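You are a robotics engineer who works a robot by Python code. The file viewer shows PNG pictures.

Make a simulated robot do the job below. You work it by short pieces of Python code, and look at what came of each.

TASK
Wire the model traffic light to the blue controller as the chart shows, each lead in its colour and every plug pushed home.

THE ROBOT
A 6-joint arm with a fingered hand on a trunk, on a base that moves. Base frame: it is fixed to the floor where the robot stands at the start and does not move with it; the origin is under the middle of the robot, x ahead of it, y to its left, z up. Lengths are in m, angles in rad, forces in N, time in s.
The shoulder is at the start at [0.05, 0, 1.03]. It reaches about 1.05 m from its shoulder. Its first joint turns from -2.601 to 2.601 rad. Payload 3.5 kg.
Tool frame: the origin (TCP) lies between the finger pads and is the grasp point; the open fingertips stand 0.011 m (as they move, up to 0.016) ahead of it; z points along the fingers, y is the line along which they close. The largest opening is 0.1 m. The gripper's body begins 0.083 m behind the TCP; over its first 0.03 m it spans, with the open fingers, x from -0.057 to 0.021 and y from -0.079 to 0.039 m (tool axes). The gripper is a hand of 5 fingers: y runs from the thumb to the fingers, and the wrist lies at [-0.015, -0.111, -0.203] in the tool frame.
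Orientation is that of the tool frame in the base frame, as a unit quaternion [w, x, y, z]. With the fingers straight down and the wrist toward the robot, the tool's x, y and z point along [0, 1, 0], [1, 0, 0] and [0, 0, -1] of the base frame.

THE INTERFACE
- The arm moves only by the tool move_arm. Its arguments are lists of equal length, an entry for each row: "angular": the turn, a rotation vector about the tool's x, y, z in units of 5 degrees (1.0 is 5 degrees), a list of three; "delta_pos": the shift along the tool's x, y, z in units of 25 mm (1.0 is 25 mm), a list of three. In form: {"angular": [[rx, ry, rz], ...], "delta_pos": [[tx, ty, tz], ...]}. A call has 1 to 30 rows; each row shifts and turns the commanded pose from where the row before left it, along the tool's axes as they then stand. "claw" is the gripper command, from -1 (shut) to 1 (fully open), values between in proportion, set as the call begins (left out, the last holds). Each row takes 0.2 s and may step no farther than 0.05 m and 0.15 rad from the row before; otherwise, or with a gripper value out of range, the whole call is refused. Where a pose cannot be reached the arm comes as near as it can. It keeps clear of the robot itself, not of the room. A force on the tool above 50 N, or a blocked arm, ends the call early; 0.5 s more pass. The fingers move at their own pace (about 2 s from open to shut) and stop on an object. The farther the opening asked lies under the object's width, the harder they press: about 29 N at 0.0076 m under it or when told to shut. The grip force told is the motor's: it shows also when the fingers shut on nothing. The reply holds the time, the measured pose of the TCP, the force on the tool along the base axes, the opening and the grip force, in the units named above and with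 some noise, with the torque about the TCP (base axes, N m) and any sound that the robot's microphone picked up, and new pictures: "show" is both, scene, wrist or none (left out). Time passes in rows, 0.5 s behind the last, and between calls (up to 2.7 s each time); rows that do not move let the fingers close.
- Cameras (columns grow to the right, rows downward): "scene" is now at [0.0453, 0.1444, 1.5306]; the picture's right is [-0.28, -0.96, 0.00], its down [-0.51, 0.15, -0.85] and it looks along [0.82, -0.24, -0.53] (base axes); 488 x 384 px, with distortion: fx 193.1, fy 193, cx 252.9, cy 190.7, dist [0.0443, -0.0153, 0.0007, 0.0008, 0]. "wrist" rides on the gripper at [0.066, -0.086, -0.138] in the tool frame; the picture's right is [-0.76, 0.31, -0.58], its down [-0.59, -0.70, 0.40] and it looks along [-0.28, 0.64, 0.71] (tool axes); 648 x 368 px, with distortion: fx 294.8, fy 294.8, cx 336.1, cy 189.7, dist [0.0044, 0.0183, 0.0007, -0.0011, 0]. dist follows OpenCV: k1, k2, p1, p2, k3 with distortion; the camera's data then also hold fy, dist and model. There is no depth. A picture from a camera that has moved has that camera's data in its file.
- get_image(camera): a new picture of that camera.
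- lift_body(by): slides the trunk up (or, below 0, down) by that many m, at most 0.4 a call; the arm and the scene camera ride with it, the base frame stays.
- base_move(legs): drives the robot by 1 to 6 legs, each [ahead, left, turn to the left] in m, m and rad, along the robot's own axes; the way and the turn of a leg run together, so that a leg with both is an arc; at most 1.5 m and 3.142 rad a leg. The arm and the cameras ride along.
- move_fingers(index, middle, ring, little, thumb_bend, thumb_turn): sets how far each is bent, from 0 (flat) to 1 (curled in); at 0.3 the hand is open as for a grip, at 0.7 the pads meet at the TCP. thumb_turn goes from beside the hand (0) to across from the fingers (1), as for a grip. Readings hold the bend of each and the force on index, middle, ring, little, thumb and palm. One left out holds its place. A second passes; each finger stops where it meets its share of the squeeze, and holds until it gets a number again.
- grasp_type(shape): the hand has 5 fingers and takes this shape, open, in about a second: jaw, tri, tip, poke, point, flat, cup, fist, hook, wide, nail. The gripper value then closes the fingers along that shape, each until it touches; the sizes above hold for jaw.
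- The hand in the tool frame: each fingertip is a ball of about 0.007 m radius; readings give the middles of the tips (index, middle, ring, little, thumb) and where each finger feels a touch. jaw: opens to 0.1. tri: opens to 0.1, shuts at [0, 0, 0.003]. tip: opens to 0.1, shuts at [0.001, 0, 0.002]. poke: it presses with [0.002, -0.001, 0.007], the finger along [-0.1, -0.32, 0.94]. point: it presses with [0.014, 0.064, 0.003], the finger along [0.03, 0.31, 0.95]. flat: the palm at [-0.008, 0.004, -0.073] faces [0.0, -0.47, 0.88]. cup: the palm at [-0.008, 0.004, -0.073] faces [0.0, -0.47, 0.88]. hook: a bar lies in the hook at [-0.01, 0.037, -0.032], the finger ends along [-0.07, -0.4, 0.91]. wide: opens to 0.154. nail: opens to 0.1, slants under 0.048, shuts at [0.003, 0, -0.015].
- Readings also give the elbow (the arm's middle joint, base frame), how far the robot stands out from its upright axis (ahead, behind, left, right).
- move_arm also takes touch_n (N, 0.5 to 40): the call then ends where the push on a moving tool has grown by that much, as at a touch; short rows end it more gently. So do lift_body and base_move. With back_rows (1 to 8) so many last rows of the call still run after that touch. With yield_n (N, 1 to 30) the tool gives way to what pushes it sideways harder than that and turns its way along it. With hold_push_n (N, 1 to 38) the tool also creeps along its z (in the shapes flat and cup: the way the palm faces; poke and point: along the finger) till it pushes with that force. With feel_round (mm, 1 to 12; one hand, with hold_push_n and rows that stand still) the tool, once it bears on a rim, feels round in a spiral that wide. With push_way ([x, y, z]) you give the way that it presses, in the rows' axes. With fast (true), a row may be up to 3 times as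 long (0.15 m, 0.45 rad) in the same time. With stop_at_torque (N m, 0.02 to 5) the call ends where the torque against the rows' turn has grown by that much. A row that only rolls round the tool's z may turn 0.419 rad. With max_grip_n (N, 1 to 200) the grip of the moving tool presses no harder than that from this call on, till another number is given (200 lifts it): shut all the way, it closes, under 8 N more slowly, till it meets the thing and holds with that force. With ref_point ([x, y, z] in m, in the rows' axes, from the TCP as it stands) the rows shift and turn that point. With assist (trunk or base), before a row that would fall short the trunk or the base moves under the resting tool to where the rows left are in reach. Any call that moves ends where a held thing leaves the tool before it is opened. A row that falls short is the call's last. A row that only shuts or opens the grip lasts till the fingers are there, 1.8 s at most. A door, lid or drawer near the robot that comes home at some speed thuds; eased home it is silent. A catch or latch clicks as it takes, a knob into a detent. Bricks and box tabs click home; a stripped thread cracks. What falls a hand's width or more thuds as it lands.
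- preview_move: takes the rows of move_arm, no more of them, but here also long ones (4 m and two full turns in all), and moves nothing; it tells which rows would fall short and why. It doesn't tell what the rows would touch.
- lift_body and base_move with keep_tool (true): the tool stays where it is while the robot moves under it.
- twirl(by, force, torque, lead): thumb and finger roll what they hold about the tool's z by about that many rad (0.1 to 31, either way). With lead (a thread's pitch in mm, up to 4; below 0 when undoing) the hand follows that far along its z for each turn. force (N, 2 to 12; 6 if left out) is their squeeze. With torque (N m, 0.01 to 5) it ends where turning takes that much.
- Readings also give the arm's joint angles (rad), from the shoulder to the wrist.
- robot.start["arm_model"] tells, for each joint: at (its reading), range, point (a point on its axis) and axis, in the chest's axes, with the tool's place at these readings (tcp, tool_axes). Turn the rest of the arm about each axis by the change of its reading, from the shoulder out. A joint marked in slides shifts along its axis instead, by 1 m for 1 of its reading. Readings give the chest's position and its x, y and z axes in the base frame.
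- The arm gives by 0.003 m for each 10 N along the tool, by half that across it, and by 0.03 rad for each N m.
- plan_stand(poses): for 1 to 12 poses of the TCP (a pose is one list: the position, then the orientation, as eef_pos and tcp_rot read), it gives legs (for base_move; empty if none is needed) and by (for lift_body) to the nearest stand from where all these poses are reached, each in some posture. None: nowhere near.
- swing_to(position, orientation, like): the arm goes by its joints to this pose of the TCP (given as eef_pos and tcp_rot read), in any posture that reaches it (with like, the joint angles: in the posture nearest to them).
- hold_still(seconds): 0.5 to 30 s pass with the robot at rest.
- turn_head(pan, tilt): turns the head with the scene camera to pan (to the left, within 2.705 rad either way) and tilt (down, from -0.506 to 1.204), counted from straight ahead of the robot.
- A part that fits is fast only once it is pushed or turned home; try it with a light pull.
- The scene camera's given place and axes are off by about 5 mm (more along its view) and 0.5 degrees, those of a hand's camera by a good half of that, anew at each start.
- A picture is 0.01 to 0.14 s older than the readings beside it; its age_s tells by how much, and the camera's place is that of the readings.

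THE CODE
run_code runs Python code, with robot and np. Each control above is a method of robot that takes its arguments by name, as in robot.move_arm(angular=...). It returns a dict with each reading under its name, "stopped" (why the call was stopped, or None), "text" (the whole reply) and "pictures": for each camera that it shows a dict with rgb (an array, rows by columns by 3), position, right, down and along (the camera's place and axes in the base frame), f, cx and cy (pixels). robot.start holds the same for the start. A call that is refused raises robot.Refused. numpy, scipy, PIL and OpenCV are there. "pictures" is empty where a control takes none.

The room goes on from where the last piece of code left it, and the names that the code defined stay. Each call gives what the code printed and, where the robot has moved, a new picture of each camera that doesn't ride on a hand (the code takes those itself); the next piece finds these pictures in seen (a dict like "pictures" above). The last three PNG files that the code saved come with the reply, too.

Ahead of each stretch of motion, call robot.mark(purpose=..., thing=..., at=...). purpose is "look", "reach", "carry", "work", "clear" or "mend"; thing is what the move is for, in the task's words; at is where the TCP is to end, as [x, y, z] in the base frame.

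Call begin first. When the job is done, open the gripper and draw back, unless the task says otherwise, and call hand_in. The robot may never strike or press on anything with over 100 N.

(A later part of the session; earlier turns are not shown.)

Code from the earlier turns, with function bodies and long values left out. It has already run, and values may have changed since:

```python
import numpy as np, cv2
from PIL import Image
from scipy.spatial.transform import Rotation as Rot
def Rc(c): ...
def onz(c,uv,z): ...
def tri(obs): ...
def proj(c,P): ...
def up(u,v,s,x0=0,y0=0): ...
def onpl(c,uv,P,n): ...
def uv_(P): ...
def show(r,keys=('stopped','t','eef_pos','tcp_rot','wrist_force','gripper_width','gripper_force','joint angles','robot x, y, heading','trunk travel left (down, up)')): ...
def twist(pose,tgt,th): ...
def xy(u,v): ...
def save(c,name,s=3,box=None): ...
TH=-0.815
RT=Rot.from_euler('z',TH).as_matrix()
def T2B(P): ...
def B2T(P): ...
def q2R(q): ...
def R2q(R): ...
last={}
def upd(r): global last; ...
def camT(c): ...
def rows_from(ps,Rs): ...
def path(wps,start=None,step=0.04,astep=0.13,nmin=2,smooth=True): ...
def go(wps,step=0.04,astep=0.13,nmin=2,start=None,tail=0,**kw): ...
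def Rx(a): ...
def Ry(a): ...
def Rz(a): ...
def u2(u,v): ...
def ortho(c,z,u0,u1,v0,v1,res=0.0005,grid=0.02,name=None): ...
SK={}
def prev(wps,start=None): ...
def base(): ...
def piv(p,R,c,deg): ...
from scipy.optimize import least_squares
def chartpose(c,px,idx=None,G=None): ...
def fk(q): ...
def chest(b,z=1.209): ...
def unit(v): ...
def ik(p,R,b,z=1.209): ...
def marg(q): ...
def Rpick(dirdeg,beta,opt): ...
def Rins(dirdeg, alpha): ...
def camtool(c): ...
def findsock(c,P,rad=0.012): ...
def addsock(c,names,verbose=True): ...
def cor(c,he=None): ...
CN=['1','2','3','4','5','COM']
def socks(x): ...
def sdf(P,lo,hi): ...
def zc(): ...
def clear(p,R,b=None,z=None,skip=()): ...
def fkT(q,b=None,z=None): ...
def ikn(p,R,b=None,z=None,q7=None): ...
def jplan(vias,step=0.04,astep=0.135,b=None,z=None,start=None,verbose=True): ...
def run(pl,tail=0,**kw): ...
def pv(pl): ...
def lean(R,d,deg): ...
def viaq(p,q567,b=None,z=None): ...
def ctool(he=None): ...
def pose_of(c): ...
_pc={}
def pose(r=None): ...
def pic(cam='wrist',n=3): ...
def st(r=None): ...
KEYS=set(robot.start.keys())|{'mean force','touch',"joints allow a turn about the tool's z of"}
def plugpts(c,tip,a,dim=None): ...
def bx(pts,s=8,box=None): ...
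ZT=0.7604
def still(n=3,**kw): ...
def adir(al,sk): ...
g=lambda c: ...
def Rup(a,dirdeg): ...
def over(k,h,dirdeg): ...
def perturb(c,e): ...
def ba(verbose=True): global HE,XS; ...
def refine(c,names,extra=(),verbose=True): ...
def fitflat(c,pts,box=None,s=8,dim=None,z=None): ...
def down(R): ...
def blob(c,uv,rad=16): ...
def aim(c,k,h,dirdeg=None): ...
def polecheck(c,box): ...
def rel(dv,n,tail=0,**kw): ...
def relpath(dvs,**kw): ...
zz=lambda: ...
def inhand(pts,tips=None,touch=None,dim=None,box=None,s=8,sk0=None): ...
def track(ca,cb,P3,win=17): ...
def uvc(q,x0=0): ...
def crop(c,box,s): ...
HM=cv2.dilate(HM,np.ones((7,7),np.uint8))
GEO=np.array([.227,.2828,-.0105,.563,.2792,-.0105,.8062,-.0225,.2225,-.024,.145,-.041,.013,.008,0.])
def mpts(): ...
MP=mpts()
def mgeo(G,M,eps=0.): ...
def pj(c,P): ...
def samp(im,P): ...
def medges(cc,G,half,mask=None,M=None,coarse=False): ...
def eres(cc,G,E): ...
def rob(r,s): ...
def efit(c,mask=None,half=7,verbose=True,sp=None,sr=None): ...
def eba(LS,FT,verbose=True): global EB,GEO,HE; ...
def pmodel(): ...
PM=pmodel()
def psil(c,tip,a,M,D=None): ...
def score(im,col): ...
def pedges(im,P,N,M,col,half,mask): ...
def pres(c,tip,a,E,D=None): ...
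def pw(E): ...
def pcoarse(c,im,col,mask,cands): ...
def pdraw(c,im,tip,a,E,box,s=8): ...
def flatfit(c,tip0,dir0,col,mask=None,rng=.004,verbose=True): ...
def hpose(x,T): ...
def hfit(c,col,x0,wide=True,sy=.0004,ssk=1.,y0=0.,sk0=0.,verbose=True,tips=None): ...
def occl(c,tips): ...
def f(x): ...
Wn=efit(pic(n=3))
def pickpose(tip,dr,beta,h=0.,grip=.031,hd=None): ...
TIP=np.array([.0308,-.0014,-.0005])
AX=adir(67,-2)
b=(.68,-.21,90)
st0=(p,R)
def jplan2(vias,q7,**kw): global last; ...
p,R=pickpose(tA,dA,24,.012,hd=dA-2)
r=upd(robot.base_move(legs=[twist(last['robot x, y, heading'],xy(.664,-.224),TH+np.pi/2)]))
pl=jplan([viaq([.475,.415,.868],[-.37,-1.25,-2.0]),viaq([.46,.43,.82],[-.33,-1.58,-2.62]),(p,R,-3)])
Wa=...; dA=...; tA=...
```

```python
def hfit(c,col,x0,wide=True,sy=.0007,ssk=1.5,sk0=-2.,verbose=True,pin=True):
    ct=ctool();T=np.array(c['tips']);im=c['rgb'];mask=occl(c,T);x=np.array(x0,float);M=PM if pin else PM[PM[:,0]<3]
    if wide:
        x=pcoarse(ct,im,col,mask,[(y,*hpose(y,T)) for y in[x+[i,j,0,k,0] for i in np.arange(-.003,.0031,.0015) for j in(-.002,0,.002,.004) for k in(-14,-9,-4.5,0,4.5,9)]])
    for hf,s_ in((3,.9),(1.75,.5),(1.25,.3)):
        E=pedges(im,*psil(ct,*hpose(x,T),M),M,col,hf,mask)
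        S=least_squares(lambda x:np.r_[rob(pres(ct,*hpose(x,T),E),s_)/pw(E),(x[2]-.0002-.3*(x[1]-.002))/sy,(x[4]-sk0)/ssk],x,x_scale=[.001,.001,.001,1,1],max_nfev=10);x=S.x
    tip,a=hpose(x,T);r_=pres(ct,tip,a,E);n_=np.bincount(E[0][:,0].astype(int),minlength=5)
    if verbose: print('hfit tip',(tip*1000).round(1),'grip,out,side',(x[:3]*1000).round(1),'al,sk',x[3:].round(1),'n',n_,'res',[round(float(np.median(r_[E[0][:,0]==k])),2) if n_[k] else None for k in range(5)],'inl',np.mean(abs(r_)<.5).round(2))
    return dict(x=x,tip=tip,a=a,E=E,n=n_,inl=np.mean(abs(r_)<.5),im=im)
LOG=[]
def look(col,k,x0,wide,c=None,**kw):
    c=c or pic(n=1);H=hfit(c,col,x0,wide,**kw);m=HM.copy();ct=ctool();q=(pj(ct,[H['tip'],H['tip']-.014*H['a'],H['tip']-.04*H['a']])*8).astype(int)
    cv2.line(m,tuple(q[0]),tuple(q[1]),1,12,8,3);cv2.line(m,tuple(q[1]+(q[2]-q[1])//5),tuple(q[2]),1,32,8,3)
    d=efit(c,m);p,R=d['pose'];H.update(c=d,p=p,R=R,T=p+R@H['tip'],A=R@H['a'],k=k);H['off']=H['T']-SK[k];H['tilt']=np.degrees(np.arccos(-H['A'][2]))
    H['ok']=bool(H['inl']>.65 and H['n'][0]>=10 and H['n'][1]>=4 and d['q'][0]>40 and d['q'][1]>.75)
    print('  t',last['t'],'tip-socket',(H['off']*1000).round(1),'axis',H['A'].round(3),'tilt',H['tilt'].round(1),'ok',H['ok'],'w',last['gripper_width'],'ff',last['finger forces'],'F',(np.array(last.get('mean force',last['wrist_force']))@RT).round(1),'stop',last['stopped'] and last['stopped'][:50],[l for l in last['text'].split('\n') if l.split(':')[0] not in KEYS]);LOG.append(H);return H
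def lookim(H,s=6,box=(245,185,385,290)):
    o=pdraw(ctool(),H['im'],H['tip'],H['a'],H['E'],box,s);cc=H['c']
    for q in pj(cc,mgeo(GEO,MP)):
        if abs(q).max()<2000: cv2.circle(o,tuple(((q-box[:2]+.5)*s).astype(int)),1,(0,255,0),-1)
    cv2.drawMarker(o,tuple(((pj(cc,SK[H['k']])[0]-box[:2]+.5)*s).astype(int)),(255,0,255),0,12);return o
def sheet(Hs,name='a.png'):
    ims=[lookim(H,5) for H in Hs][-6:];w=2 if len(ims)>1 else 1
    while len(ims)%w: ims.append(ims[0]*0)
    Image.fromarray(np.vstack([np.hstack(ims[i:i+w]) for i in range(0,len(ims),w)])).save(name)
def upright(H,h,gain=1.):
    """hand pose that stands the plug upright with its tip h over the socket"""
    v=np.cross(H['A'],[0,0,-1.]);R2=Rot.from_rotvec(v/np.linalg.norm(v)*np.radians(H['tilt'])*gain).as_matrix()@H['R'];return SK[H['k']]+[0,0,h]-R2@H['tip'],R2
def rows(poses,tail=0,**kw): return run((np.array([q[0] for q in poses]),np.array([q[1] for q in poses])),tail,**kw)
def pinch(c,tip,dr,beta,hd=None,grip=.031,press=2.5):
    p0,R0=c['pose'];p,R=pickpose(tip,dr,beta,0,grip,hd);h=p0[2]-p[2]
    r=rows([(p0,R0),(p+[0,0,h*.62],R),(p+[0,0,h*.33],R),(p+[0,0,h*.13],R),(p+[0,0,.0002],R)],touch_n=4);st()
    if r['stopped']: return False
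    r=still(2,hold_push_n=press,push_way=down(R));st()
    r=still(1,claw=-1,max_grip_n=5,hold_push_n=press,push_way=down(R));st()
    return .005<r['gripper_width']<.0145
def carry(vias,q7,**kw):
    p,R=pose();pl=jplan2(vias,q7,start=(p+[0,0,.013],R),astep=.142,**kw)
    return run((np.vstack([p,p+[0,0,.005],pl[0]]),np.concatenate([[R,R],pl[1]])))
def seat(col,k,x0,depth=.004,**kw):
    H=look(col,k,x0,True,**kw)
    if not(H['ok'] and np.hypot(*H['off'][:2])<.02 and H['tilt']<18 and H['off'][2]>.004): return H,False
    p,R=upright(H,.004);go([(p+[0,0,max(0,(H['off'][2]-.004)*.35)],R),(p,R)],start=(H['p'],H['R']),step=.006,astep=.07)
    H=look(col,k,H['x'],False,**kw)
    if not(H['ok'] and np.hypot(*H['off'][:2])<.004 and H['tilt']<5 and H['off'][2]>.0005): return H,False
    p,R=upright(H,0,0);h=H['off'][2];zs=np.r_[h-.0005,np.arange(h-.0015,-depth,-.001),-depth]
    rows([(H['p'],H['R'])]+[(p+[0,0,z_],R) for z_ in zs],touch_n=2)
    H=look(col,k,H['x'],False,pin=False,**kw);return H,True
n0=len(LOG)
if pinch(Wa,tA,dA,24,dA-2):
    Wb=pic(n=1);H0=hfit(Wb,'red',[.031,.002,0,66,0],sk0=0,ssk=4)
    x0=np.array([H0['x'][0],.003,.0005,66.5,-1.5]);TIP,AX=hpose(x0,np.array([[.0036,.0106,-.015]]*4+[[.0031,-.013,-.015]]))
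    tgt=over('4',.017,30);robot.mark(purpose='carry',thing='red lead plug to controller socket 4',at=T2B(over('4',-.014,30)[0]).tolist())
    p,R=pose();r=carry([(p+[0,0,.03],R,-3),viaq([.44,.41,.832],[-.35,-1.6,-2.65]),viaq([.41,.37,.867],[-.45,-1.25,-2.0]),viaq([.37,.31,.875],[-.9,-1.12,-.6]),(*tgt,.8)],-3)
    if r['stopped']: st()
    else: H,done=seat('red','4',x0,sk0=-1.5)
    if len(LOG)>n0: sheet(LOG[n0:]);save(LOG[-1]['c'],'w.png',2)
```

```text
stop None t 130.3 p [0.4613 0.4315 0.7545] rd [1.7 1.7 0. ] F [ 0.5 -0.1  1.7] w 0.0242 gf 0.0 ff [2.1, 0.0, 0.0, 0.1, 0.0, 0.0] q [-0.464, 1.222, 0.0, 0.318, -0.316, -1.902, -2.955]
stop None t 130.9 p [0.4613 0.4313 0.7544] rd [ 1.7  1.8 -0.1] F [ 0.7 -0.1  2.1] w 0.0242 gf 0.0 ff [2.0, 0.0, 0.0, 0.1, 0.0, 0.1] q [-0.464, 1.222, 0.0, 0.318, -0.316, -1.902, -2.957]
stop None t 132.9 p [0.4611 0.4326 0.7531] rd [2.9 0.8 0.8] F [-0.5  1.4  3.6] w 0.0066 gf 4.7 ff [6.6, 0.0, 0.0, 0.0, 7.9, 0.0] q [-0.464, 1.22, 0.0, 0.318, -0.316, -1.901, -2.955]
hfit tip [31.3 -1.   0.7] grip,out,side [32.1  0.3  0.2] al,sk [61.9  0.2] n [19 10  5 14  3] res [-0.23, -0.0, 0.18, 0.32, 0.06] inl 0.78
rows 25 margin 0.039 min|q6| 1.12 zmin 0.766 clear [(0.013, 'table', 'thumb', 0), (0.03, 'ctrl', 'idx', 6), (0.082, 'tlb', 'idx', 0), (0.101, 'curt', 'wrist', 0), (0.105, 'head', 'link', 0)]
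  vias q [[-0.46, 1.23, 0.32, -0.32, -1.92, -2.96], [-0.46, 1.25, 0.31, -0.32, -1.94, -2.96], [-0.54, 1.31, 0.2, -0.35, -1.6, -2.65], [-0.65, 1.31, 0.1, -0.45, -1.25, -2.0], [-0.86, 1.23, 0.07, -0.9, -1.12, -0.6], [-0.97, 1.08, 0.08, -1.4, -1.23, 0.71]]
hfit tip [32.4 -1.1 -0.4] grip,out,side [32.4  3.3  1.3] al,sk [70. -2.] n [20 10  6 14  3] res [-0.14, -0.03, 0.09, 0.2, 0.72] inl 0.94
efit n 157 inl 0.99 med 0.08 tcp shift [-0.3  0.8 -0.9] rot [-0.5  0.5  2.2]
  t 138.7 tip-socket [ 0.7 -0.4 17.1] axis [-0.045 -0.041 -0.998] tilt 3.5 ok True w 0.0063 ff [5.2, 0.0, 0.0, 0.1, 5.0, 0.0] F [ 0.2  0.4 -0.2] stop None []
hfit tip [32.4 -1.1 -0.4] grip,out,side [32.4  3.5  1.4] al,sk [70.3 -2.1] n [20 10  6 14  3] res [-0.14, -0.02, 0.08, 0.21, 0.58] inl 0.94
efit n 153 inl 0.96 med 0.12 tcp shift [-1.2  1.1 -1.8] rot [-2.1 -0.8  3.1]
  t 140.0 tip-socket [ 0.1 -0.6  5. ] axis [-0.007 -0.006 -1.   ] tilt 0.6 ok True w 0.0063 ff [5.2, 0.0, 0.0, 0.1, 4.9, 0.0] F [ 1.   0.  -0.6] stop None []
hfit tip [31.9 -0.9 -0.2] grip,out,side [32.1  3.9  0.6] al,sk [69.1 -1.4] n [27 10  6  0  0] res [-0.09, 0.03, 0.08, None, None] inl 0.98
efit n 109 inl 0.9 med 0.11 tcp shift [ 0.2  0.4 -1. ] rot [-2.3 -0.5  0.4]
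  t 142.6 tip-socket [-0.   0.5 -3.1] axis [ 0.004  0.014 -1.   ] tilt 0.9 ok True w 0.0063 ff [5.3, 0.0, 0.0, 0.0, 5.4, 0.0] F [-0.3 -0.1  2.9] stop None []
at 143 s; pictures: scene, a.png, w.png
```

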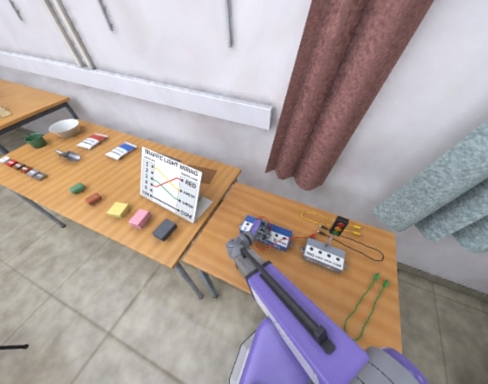

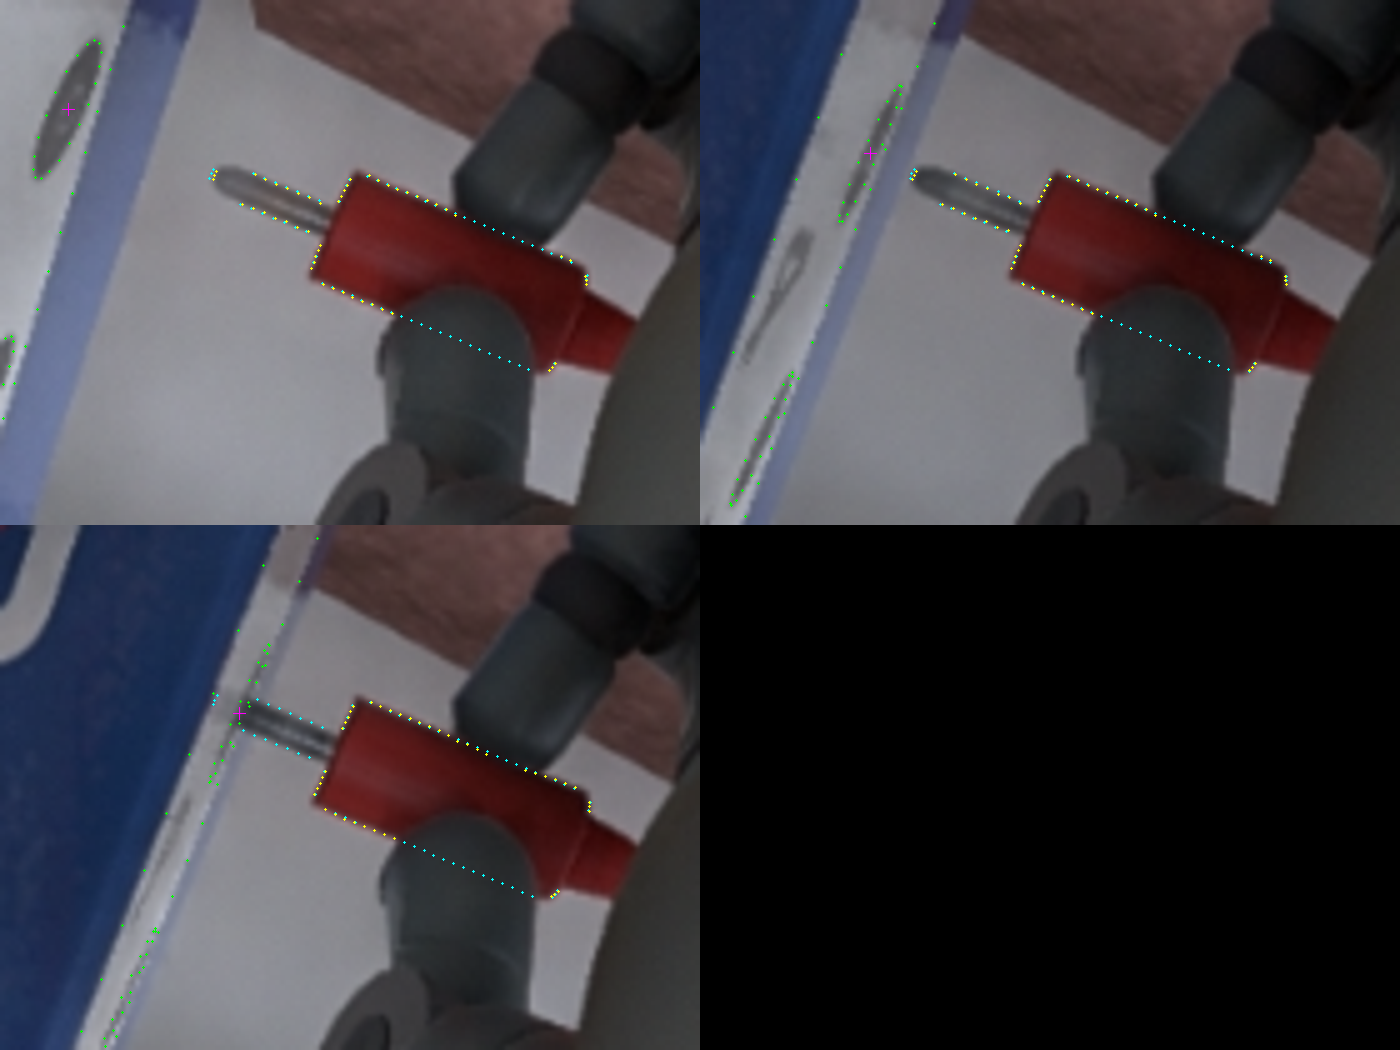

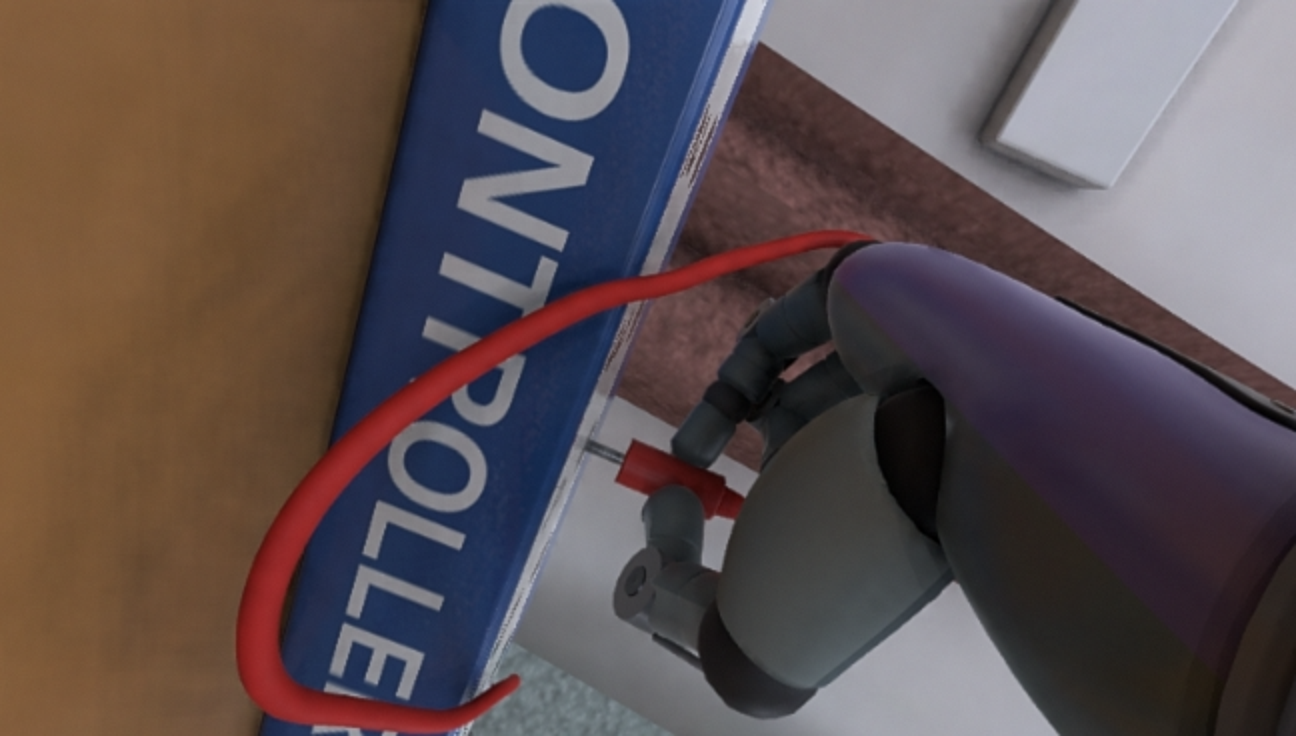

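```python
robot.mark(purpose='work',thing='push red plug home in controller socket 4',at=T2B(H['p']+[0,0,-.011]).tolist())
n0=len(LOG);dn=H['R'].T@np.array([0,0,-1.])
r=upd(robot.move_arm(angular=[[0,0,0]]*7,delta_pos=[(dn*d_/.025).tolist() for d_ in(.002,.002,.002,.002,.002,.0015,.0015)],touch_n=9,max_grip_n=7))
H=look('red','4',H['x'],False,pin=False);st();sheet(LOG[n0:]);save(H['c'],'w.png',2)
```

```text
hfit tip [50.1  0.2 19.2] grip,out,side [57.5 12.   3.2] al,sk [65.8 -1.9] n [0 4 0 0 0] res [None, 0.01, None, None, None] inl 1.0
efit n 61 inl 0.61 med 0.36 tcp shift [-0.8 -1.1 -1.5] rot [-11.2   5.7   0.4]
  t 144.4 tip-socket [  6.8   4.5 -39.6] axis [ 0.051  0.027 -0.998] tilt 3.3 ok False w 0.005 ff [9.7, 0.1, 0.0, 0.0, 8.6, 0.0] F [-1.3 -0.5  7.2] stop None []
stop None t 144.4 p [0.356  0.2858 0.8207] rd [ 0.7  0.8 -1.2] F [-1.3 -0.5  7.2] w 0.005 gf 6.9 ff [9.7, 0.1, 0.0, 0.0, 8.6, 0.0] q [-0.99, 1.012, 0.0, 0.101, -1.461, -1.253, 0.764]
at 145 s; pictures: scene, a.png, w.png
```

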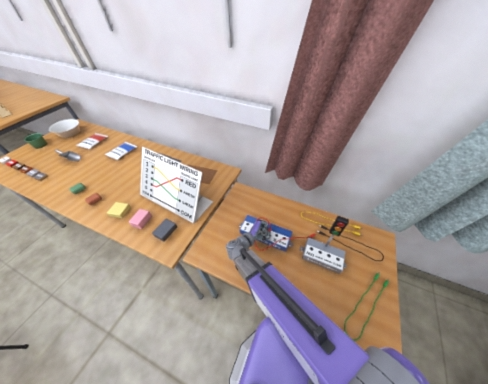

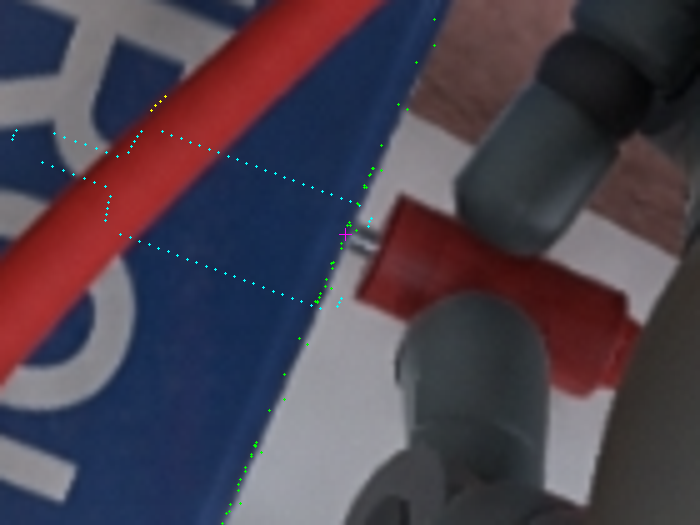

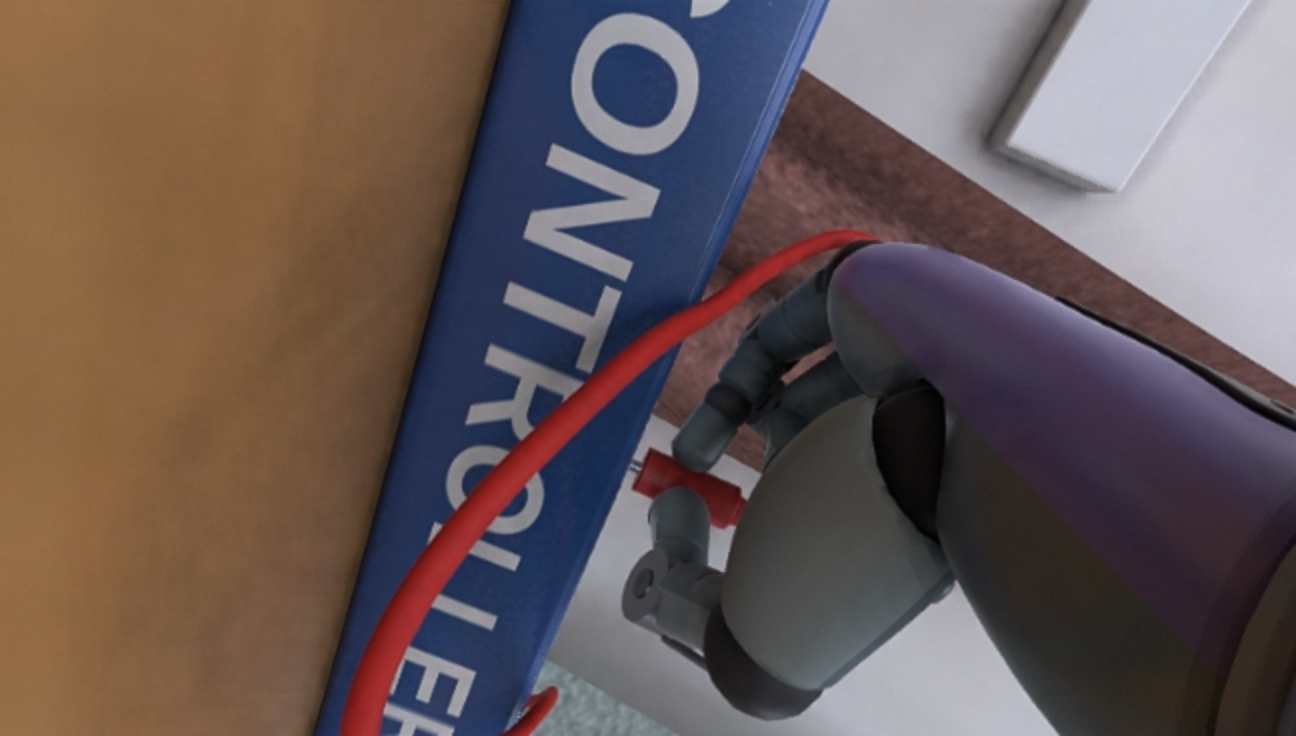

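```python
r=upd(robot.move_arm(angular=[[0,0,0]]*5,delta_pos=[(dn*d_/.025).tolist() for d_ in(0,.0015,.0015,.0012,.001)],touch_n=10,max_grip_n=14));st();print(last['fingertips'],last['touch'])
Wc=pic(n=1);save(Wc,'a.png',8,(270,190,400,290));save(Wc,'w.png',2)
```

```text
stop None t 145.8 p [0.358  0.288  0.8169] rd [-1.2 -2.4 -1.5] F [-2.4 -2.1  9.5] w 0.0034 gf 14.2 ff [15.2, 0.1, 0.1, 0.1, 14.6, 0.0] q [-0.99, 1.005, 0.0, 0.105, -1.463, -1.253, 0.771]
[[0.0069, 0.0087, -0.0161], [-0.0078, -0.0154, -0.0494], [-0.0229, -0.0198, -0.0547], [-0.0313, -0.0167, -0.0624], [0.0003, -0.0115, -0.0146]] [[0.0063, 0.0063, -0.0093], None, None, None, [0.001, -0.0063, -0.0099]]
at 146 s; pictures: scene, a.png, w.png
```

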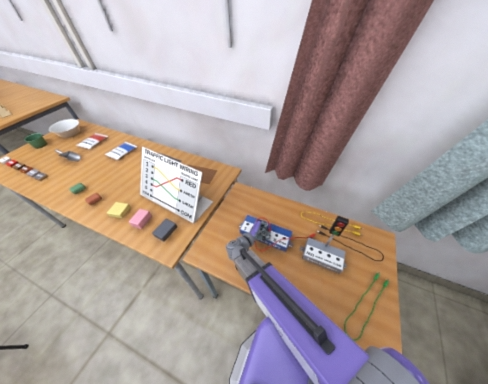

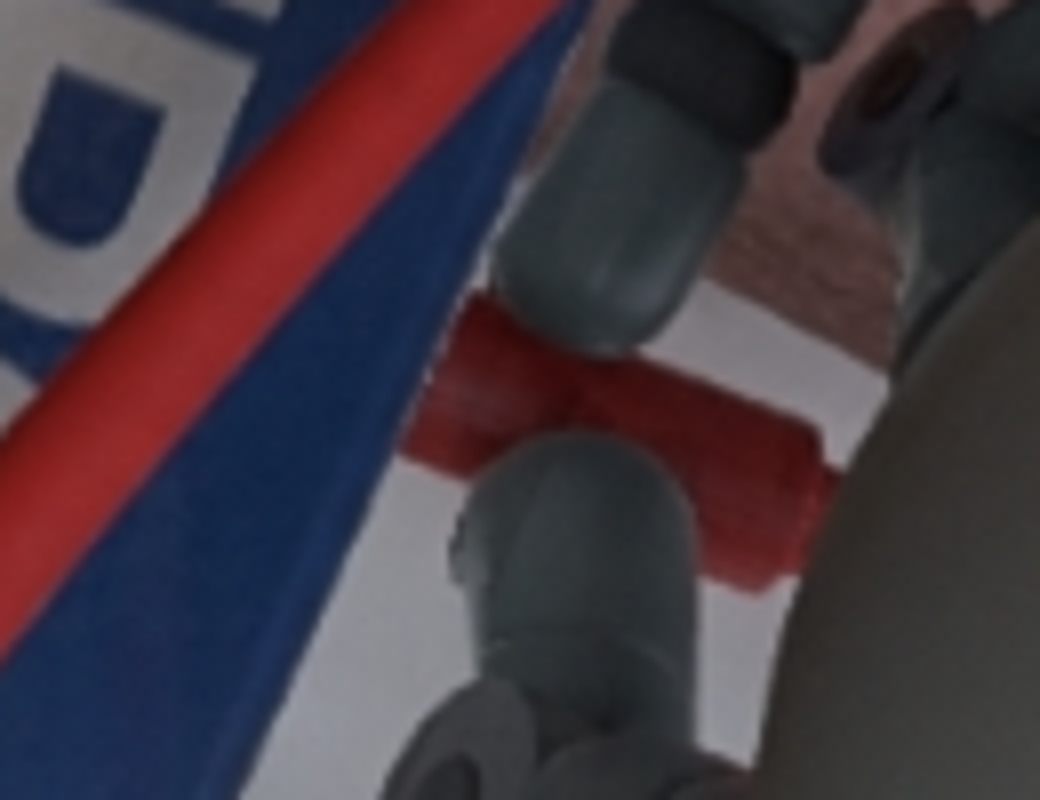

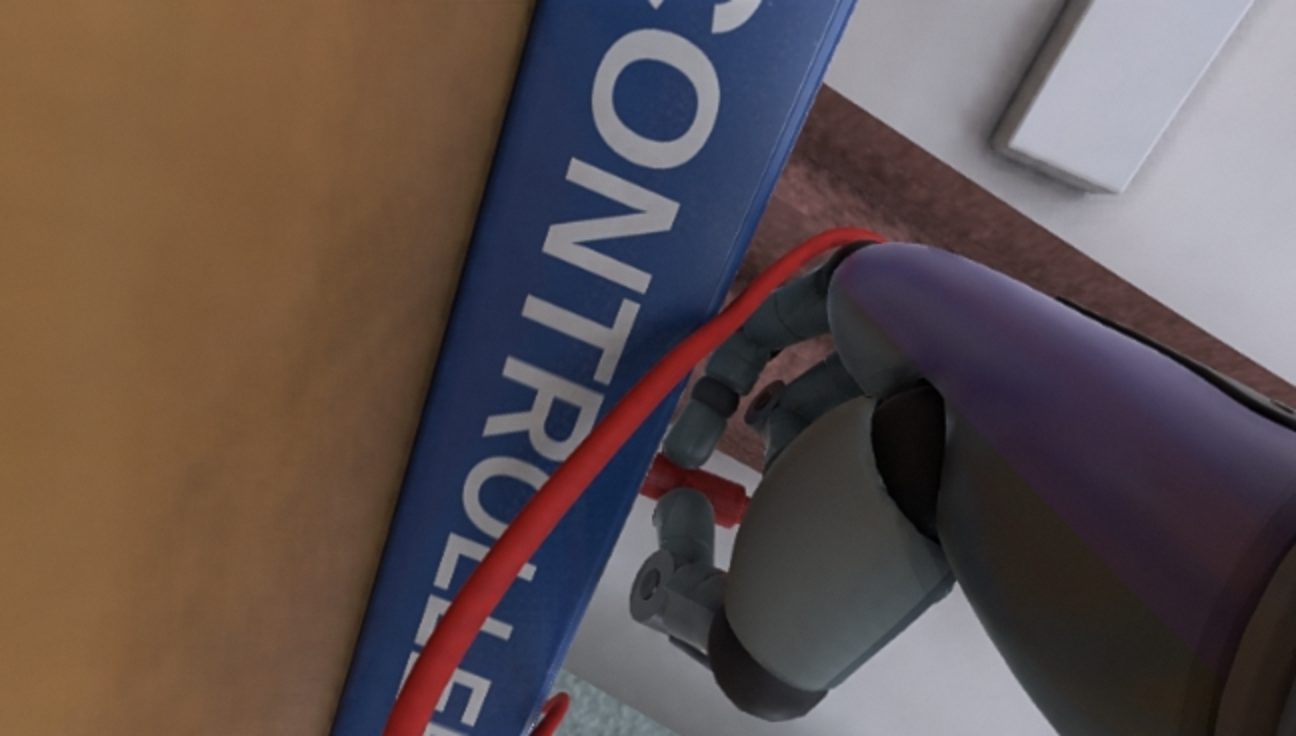

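```python
def rimfit(c,k,verbose=True):
    """height of the camera from the box's top front edge"""
    b=0 if k in CN else 1;o=np.array([GEO[3*b],GEO[3*b+1],GEO[6]]);yaw=GEO[3*b+2];ex=np.array([np.cos(yaw),np.sin(yaw),0]);ey=np.array([-ex[1],ex[0],0])
    cc=cor(c);xs=np.linspace(-.02,.22 if b==0 else .14,60);X=o+xs[:,None]*ex-.0425*ey;P=pj(cc,X);N=pj(cc,X+[0,0,.001])-P;sc=np.linalg.norm(N,axis=1);N/=sc[:,None]
    ok=(P[:,0]>15)&(P[:,0]<630)&(P[:,1]>15)&(P[:,1]<353);ts=np.arange(-9,9.01,.125);out=[]
    for p_,n_,s_ in zip(P[ok],N[ok],sc[ok]):
        pr=np.stack([samp(c['rgb'][...,j].astype(float),p_+ts[:,None]*n_) for j in range(3)],-1);gr=np.linalg.norm(pr[8:]-pr[:-8],axis=1);out.append(ts[4:-4][gr.argmax()]/s_)
    if verbose: print('edge offsets mm',np.round(out,1))
    return np.median(out)/1000
for c_,x0_ in((LOG[-2]['c'],[.032,.004,0,69,-1.4]),(LOG[-1]['c'],[.027,.005,0,69,-1.4]),(Wc,[.025,.006,0,69,-1.4])):
    Hh=hfit(c_,'red',x0_,True,pin=False,ssk=3,sy=.002);cc=cor(c_);p,R=cc['pose'];dz=rimfit(c_,'4');T_=p+R@Hh['tip']
    print('cam z-top',((cc['position'][2]-GEO[6])*1000).round(1),'dz',round(dz*1000,1),'tip-socket',((T_-SK['4'])*1000).round(1),'corrected z',round((T_[2]-dz-GEO[6])*1000,1),'axis',R@Hh['a'])
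Image.fromarray(pdraw(ctool(),Wc['rgb'],Hh['tip'],Hh['a'],Hh['E'],(270,190,400,290),8)).save('a.png')
```

```text
hfit tip [32.  -0.9 -0.2] grip,out,side [32.1  3.8  0.6] al,sk [69.1 -1.3] n [27 10  6  0  0] res [-0.08, 0.03, 0.09, None, None] inl 0.98
edge offsets mm [ 0.2  0.2  0.2  2.2  2.1  2.2  0.2  0.2  0.3  0.1 -2.9  0.2  0.1  0.1  0.1  0.1  0.   0.1  0.1  0.1  0.1  0.   0.   0.1  0.1  0.1  0.1  0.1  0.2  0.2  0.1 -0.1  0.2  0.1  2.8  1.  -1.4]
cam z-top 8.4 dz 0.1 tip-socket [-0.   0.5 -3.1] corrected z -3.2 axis [ 0.0047  0.0157 -0.9999]
hfit tip [26.3  0.4 -0.2] grip,out,side [27.6  5.9  1.7] al,sk [69.6 -0.4] n [19 10  6  0  0] res [-0.04, 0.02, 0.06, None, None] inl 0.97
edge offsets mm [ 0.2  0.1  0.4  0.4 -0.7  0.   0.   0.   0.2  0.2 -0.  -0.1 -3.1 -0.8 -0.2 -0.1 -0.3 -0.3 -0.3  1.9 -0.4 -0.3 -0.3 -0.4 -0.5 -0.4 -0.5 -0.5 -0.5 -0.7 -0.7 -0.7 -0.8 -2.9 -0.7  2.3 -0.4]
cam z-top -2.3 dz -0.3 tip-socket [ -1.1  -0.8 -10.4] corrected z -10.1 axis [-0.0199  0.0174 -0.9997]
hfit tip [23.3  0.  -0.7] grip,out,side [23.6  6.7  2.4] al,sk [69.1 -2.4] n [20 10  0  0  0] res [-0.0, -0.05, None, None, None] inl 0.93
edge offsets mm [ 0.1  0.2  0.5  0.5  0.5  0.1  0.3  0.2  0.2  0.5  1.4 -0.1  2.6  2.   1.6 -2.3 -3.1  0.   0.5 -0.1 -0.1  0.2  0.2  0.3  0.3  0.2  0.2  0.2  0.1  0.   0.  -2.  -1.9 -1.9  1.7  0.3]
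cam z-top -7.0 dz 0.2 tip-socket [ 2.6  2.6 -9.9] corrected z -10.1 axis [ 0.0096  0.0031 -0.9999]
at 146 s; pictures: a.png
```

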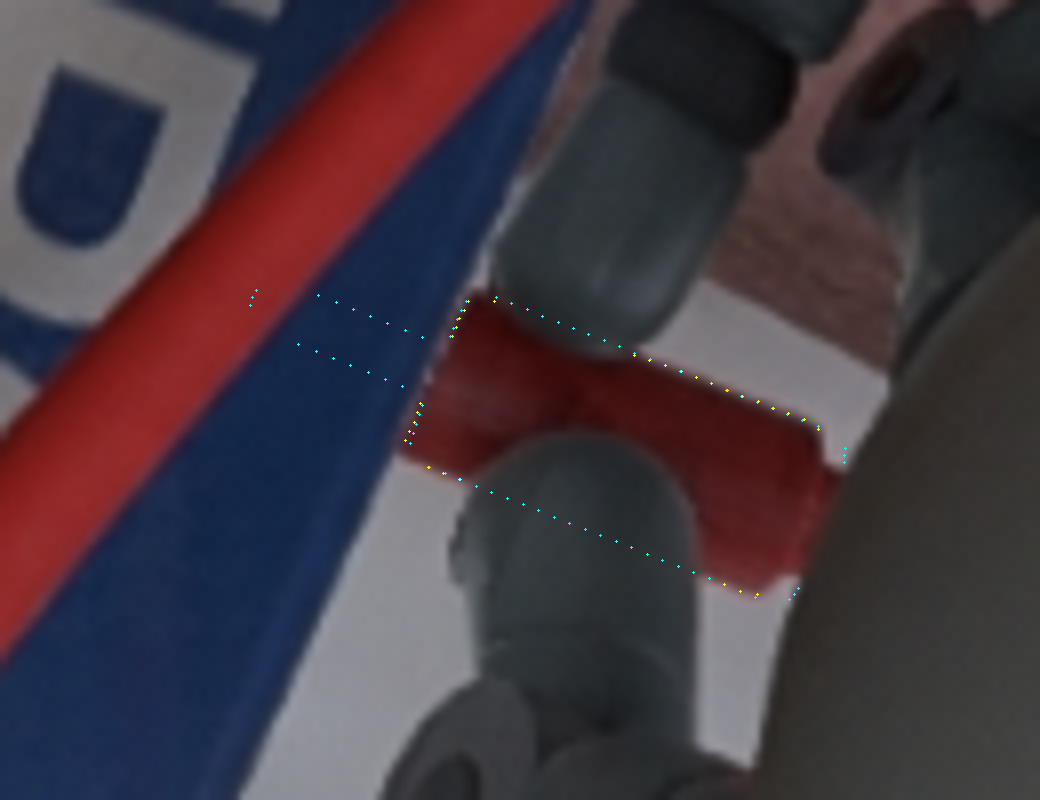

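```python
Hs=LOG[-2];dn=Hs['R'].T@np.array([0,0,-1.]);ow=unit(np.cross(Hs['a'],[0,1,0]))
def trows(ds,**kw): return upd(robot.move_arm(angular=[[0,0,0]]*len(ds),delta_pos=[(np.array(d_,float)/.025).tolist() for d_ in ds],**kw))
r=trows([-dn*.0012,-dn*.0003,-dn*.004+ow*.001,-dn*.0055+ow*.0017,-dn*.003+ow*.001],claw=-.56);st();print(last['fingertips'])
Wd=pic(n=3);save(Wd,'w.png',2)
Hh=hfit(Wd,'red',[.037,0,0,69,-1.4],True,pin=False,ssk=3,sy=.002);cc=cor(Wd);p,R=cc['pose'];dz=rimfit(Wd,'4');T_=p+R@Hh['tip']
print('cam z-top',((cc['position'][2]-GEO[6])*1000).round(1),'dz',round(dz*1000,1),'tip-socket',((T_-SK['4'])*1000).round(1),'axis',R@Hh['a'])
Image.fromarray(np.vstack([crop(Wd,(260,190,400,280),8),pdraw(ctool(),Wd['rgb'],Hh['tip'],Hh['a'],Hh['E'],(260,190,400,280),8)])).save('a.png')
```

```text
stop None t 147.3 p [0.3613 0.2904 0.8274] rd [ 0.3 -0.7 -1. ] F [-0.5  0.1  0. ] w 0.0234 gf 0.0 ff [0.0, 0.0, 0.1, 0.0, 0.0, 0.1] q [-0.981, 1.019, 0.0, 0.098, -1.463, -1.248, 0.752]
[[0.003, 0.0193, -0.014], [-0.009, -0.0122, -0.0319], [-0.0232, -0.0166, -0.0408], [-0.0319, -0.0156, -0.0489], [0.0016, -0.0183, -0.0154]]
hfit tip [37.  -1.2 -2.7] grip,out,side [36.8 -0.3 -0.5] al,sk [70.4 -1.8] n [44 10  6  0  0] res [-0.07, 0.02, 0.1, None, None] inl 1.0
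edge offsets mm [1.6 1.6 1.7 0.5 0.5 0.6 0.6 1.7 0.6 2.8 0.6 0.6 1.1 0.7 0.6 0.7 2.8 0.6 2.7 0.6 0.6 0.6 0.7 0.6 0.6 0.7 0.7 0.7 0.7 0.8 1.  0.8 0.9 1.8 1.7]
cam z-top 3.3 dz 0.7 tip-socket [  0.7   1.  -11.6] axis [-0.0094 -0.0004 -1.    ]
at 147 s; pictures: scene, w.png, a.png
```

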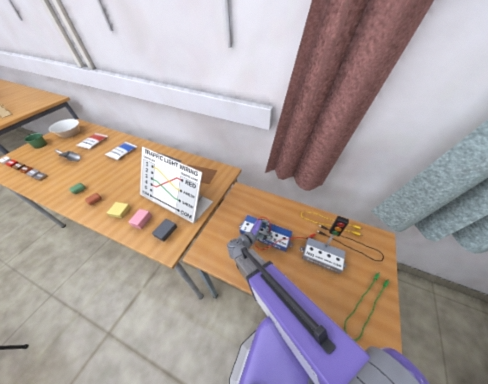

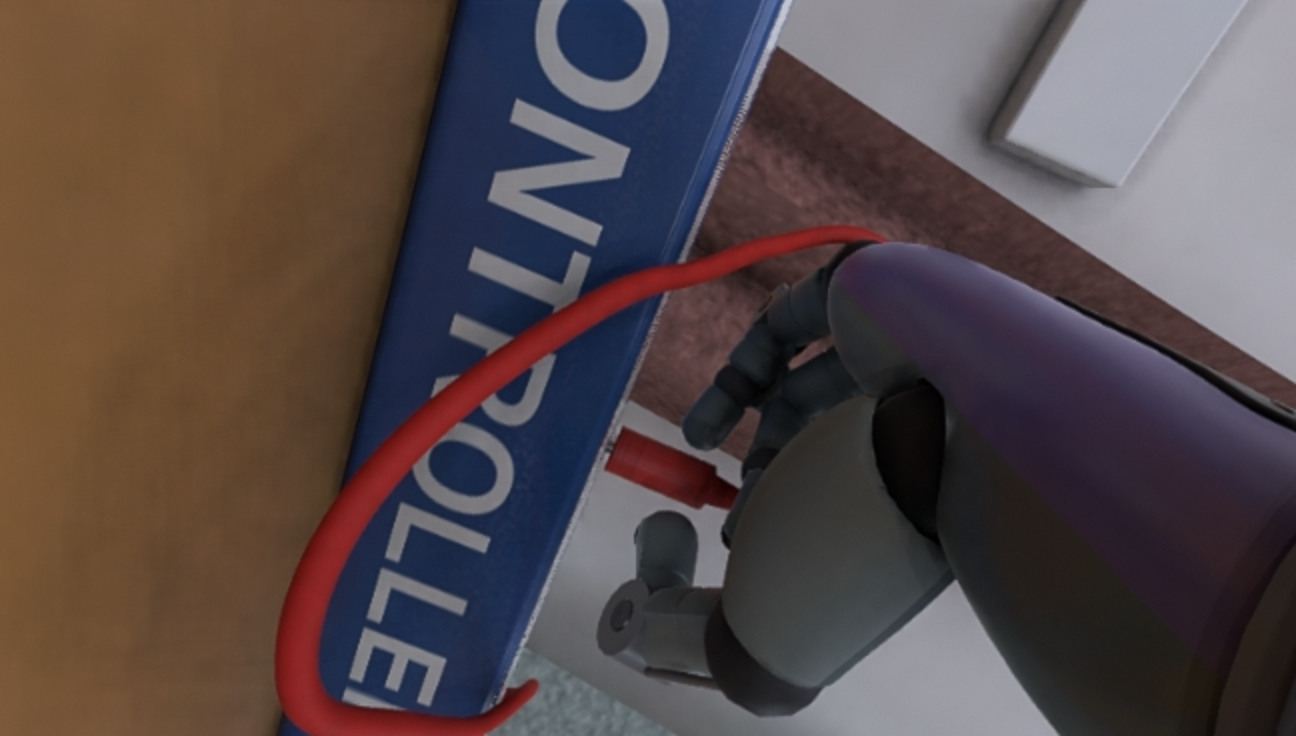

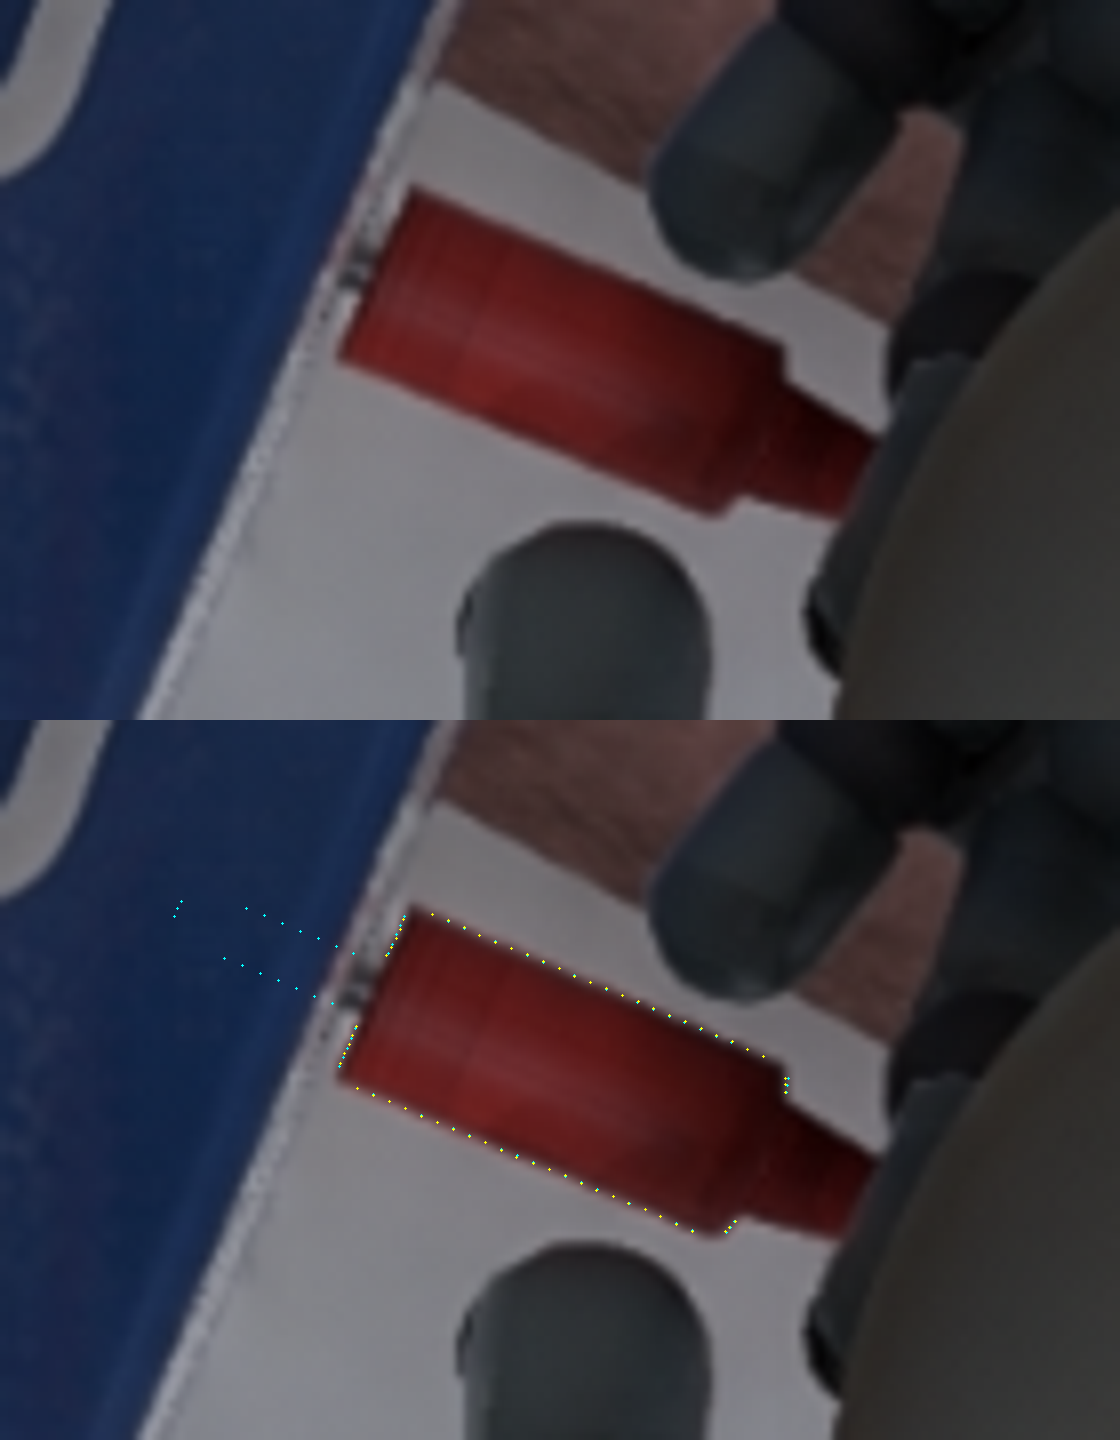

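```python
r=still(1,claw=-1,max_grip_n=18);st();print(last['fingertips'],last['touch'])
W1_=pic(n=1)
r=trows([dn*d_ for d_ in(.0012,.0012,.0012,.001,.001,.0008)],touch_n=15);st();print(last['fingertips'],last['touch'])
We=pic(n=2)
Image.fromarray(np.vstack([crop(W1_,(260,190,400,280),8),crop(We,(260,190,400,280),8)])).save('a.png')
```

```text
stop None t 148.7 p [0.3618 0.2905 0.8277] rd [ 0.4 -0.8 -1. ] F [-0.2  0.2 -0.1] w 0.0071 gf 17.7 ff [15.2, 0.1, 0.0, 0.1, 13.8, 0.0] q [-0.979, 1.019, 0.0, 0.096, -1.463, -1.248, 0.752]
[[0.004, 0.0102, -0.0172], [-0.0094, -0.0136, -0.0356], [-0.0229, -0.0175, -0.0434], [-0.032, -0.0167, -0.0516], [0.0028, -0.012, -0.0159]] [[0.0033, 0.0059, -0.0157], None, None, None, [0.0039, -0.0069, -0.0158]]
stop None t 150.1 p [0.3601 0.2889 0.8251] rd [ 1.3  0.6 -2.5] F [-0.1  2.1 10.1] w 0.0055 gf 18.0 ff [19.5, 0.0, 0.0, 0.0, 17.4, 0.0] q [-0.981, 1.016, 0.0, 0.099, -1.464, -1.248, 0.761]
    ['heard: snap']
[[0.0044, 0.0099, -0.0153], [-0.0079, -0.0143, -0.0489], [-0.0226, -0.0188, -0.0558], [-0.0317, -0.0168, -0.0624], [0.0006, -0.0107, -0.015]] [[0.004, 0.0054, -0.0149], None, None, None, [0.001, -0.0063, -0.0163]]
at 150 s; pictures: scene, a.png
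```

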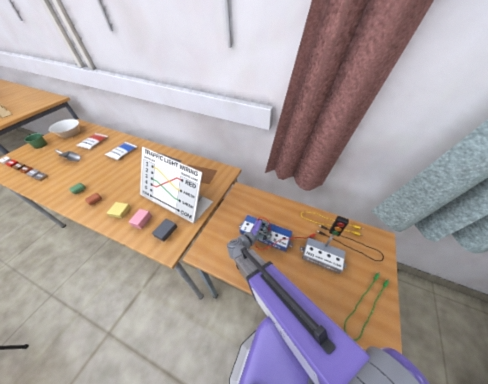

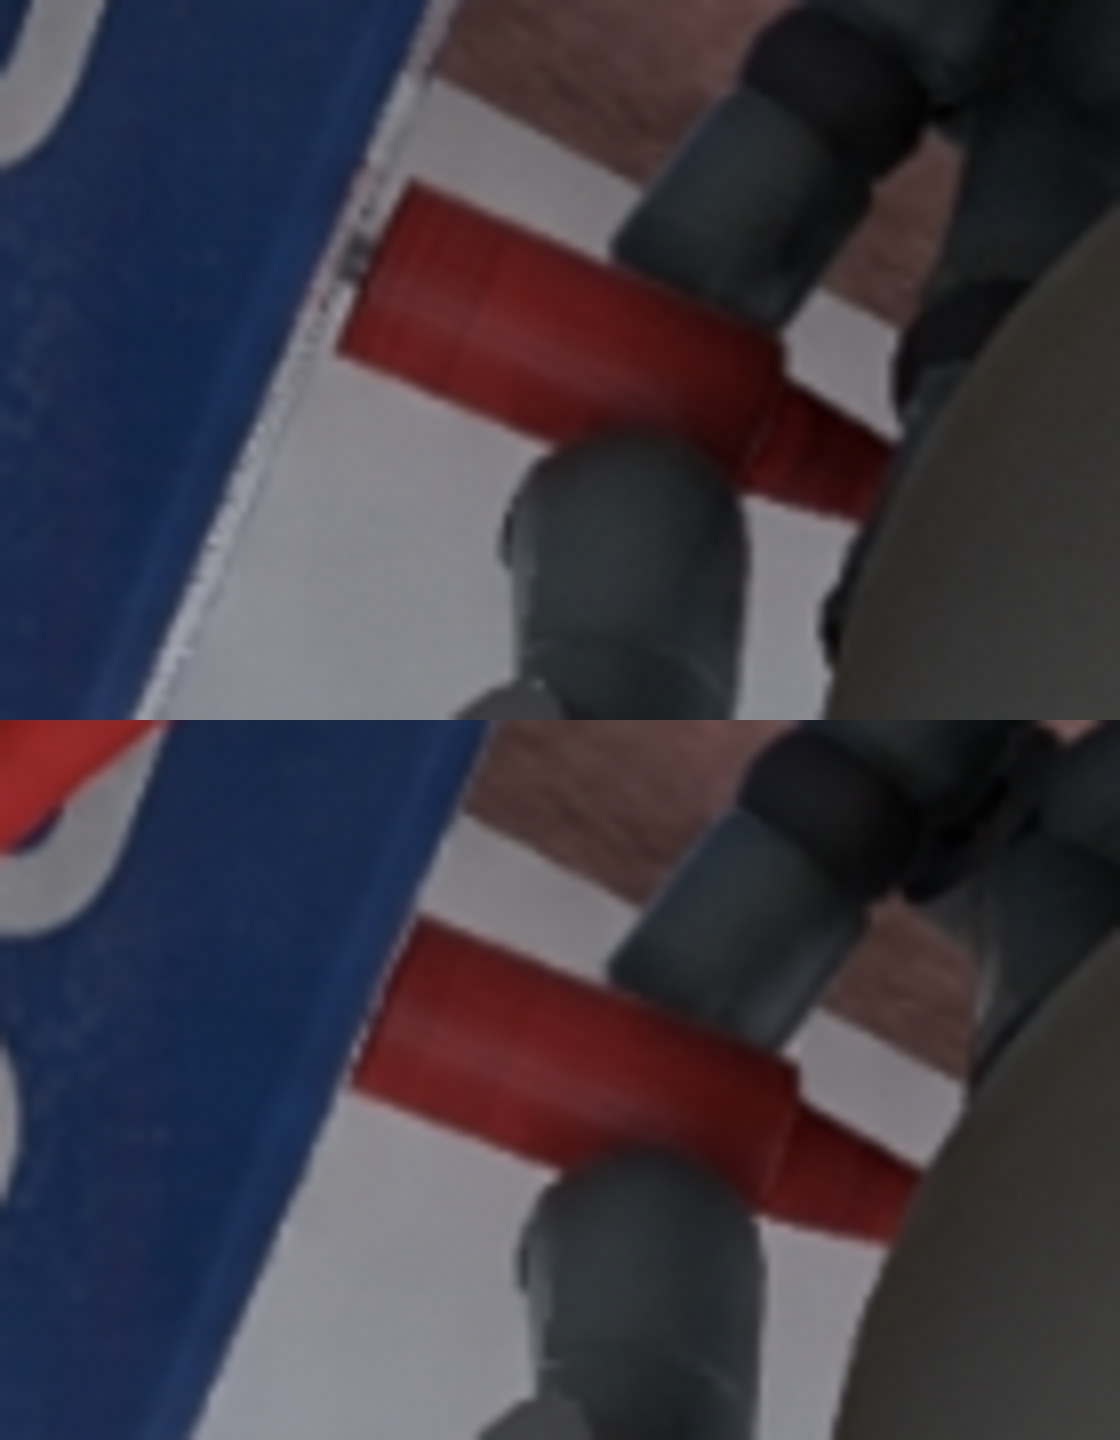

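```python
r=trows([-dn*d_ for d_ in(.0015,.0015,.0012,0,0)]);st();print(last['fingertips'])
Wf=pic(n=2)
Image.fromarray(crop(Wf,(260,190,400,280),8)).save('a.png')
```

```text
stop None t 151.2 p [0.3598 0.2901 0.8265] rd [ 2.3 -2.2 -2. ] F [-0.   0.6  0.8] w 0.0054 gf 17.8 ff [18.6, 0.1, 0.0, 0.2, 17.4, 0.0] q [-0.981, 1.018, 0.0, 0.098, -1.463, -1.248, 0.756]
[[0.0044, 0.0099, -0.0153], [-0.0079, -0.0143, -0.0489], [-0.0226, -0.0188, -0.0558], [-0.0317, -0.0168, -0.0624], [0.0023, -0.0123, -0.0143]]
at 151 s; pictures: scene, a.png
```

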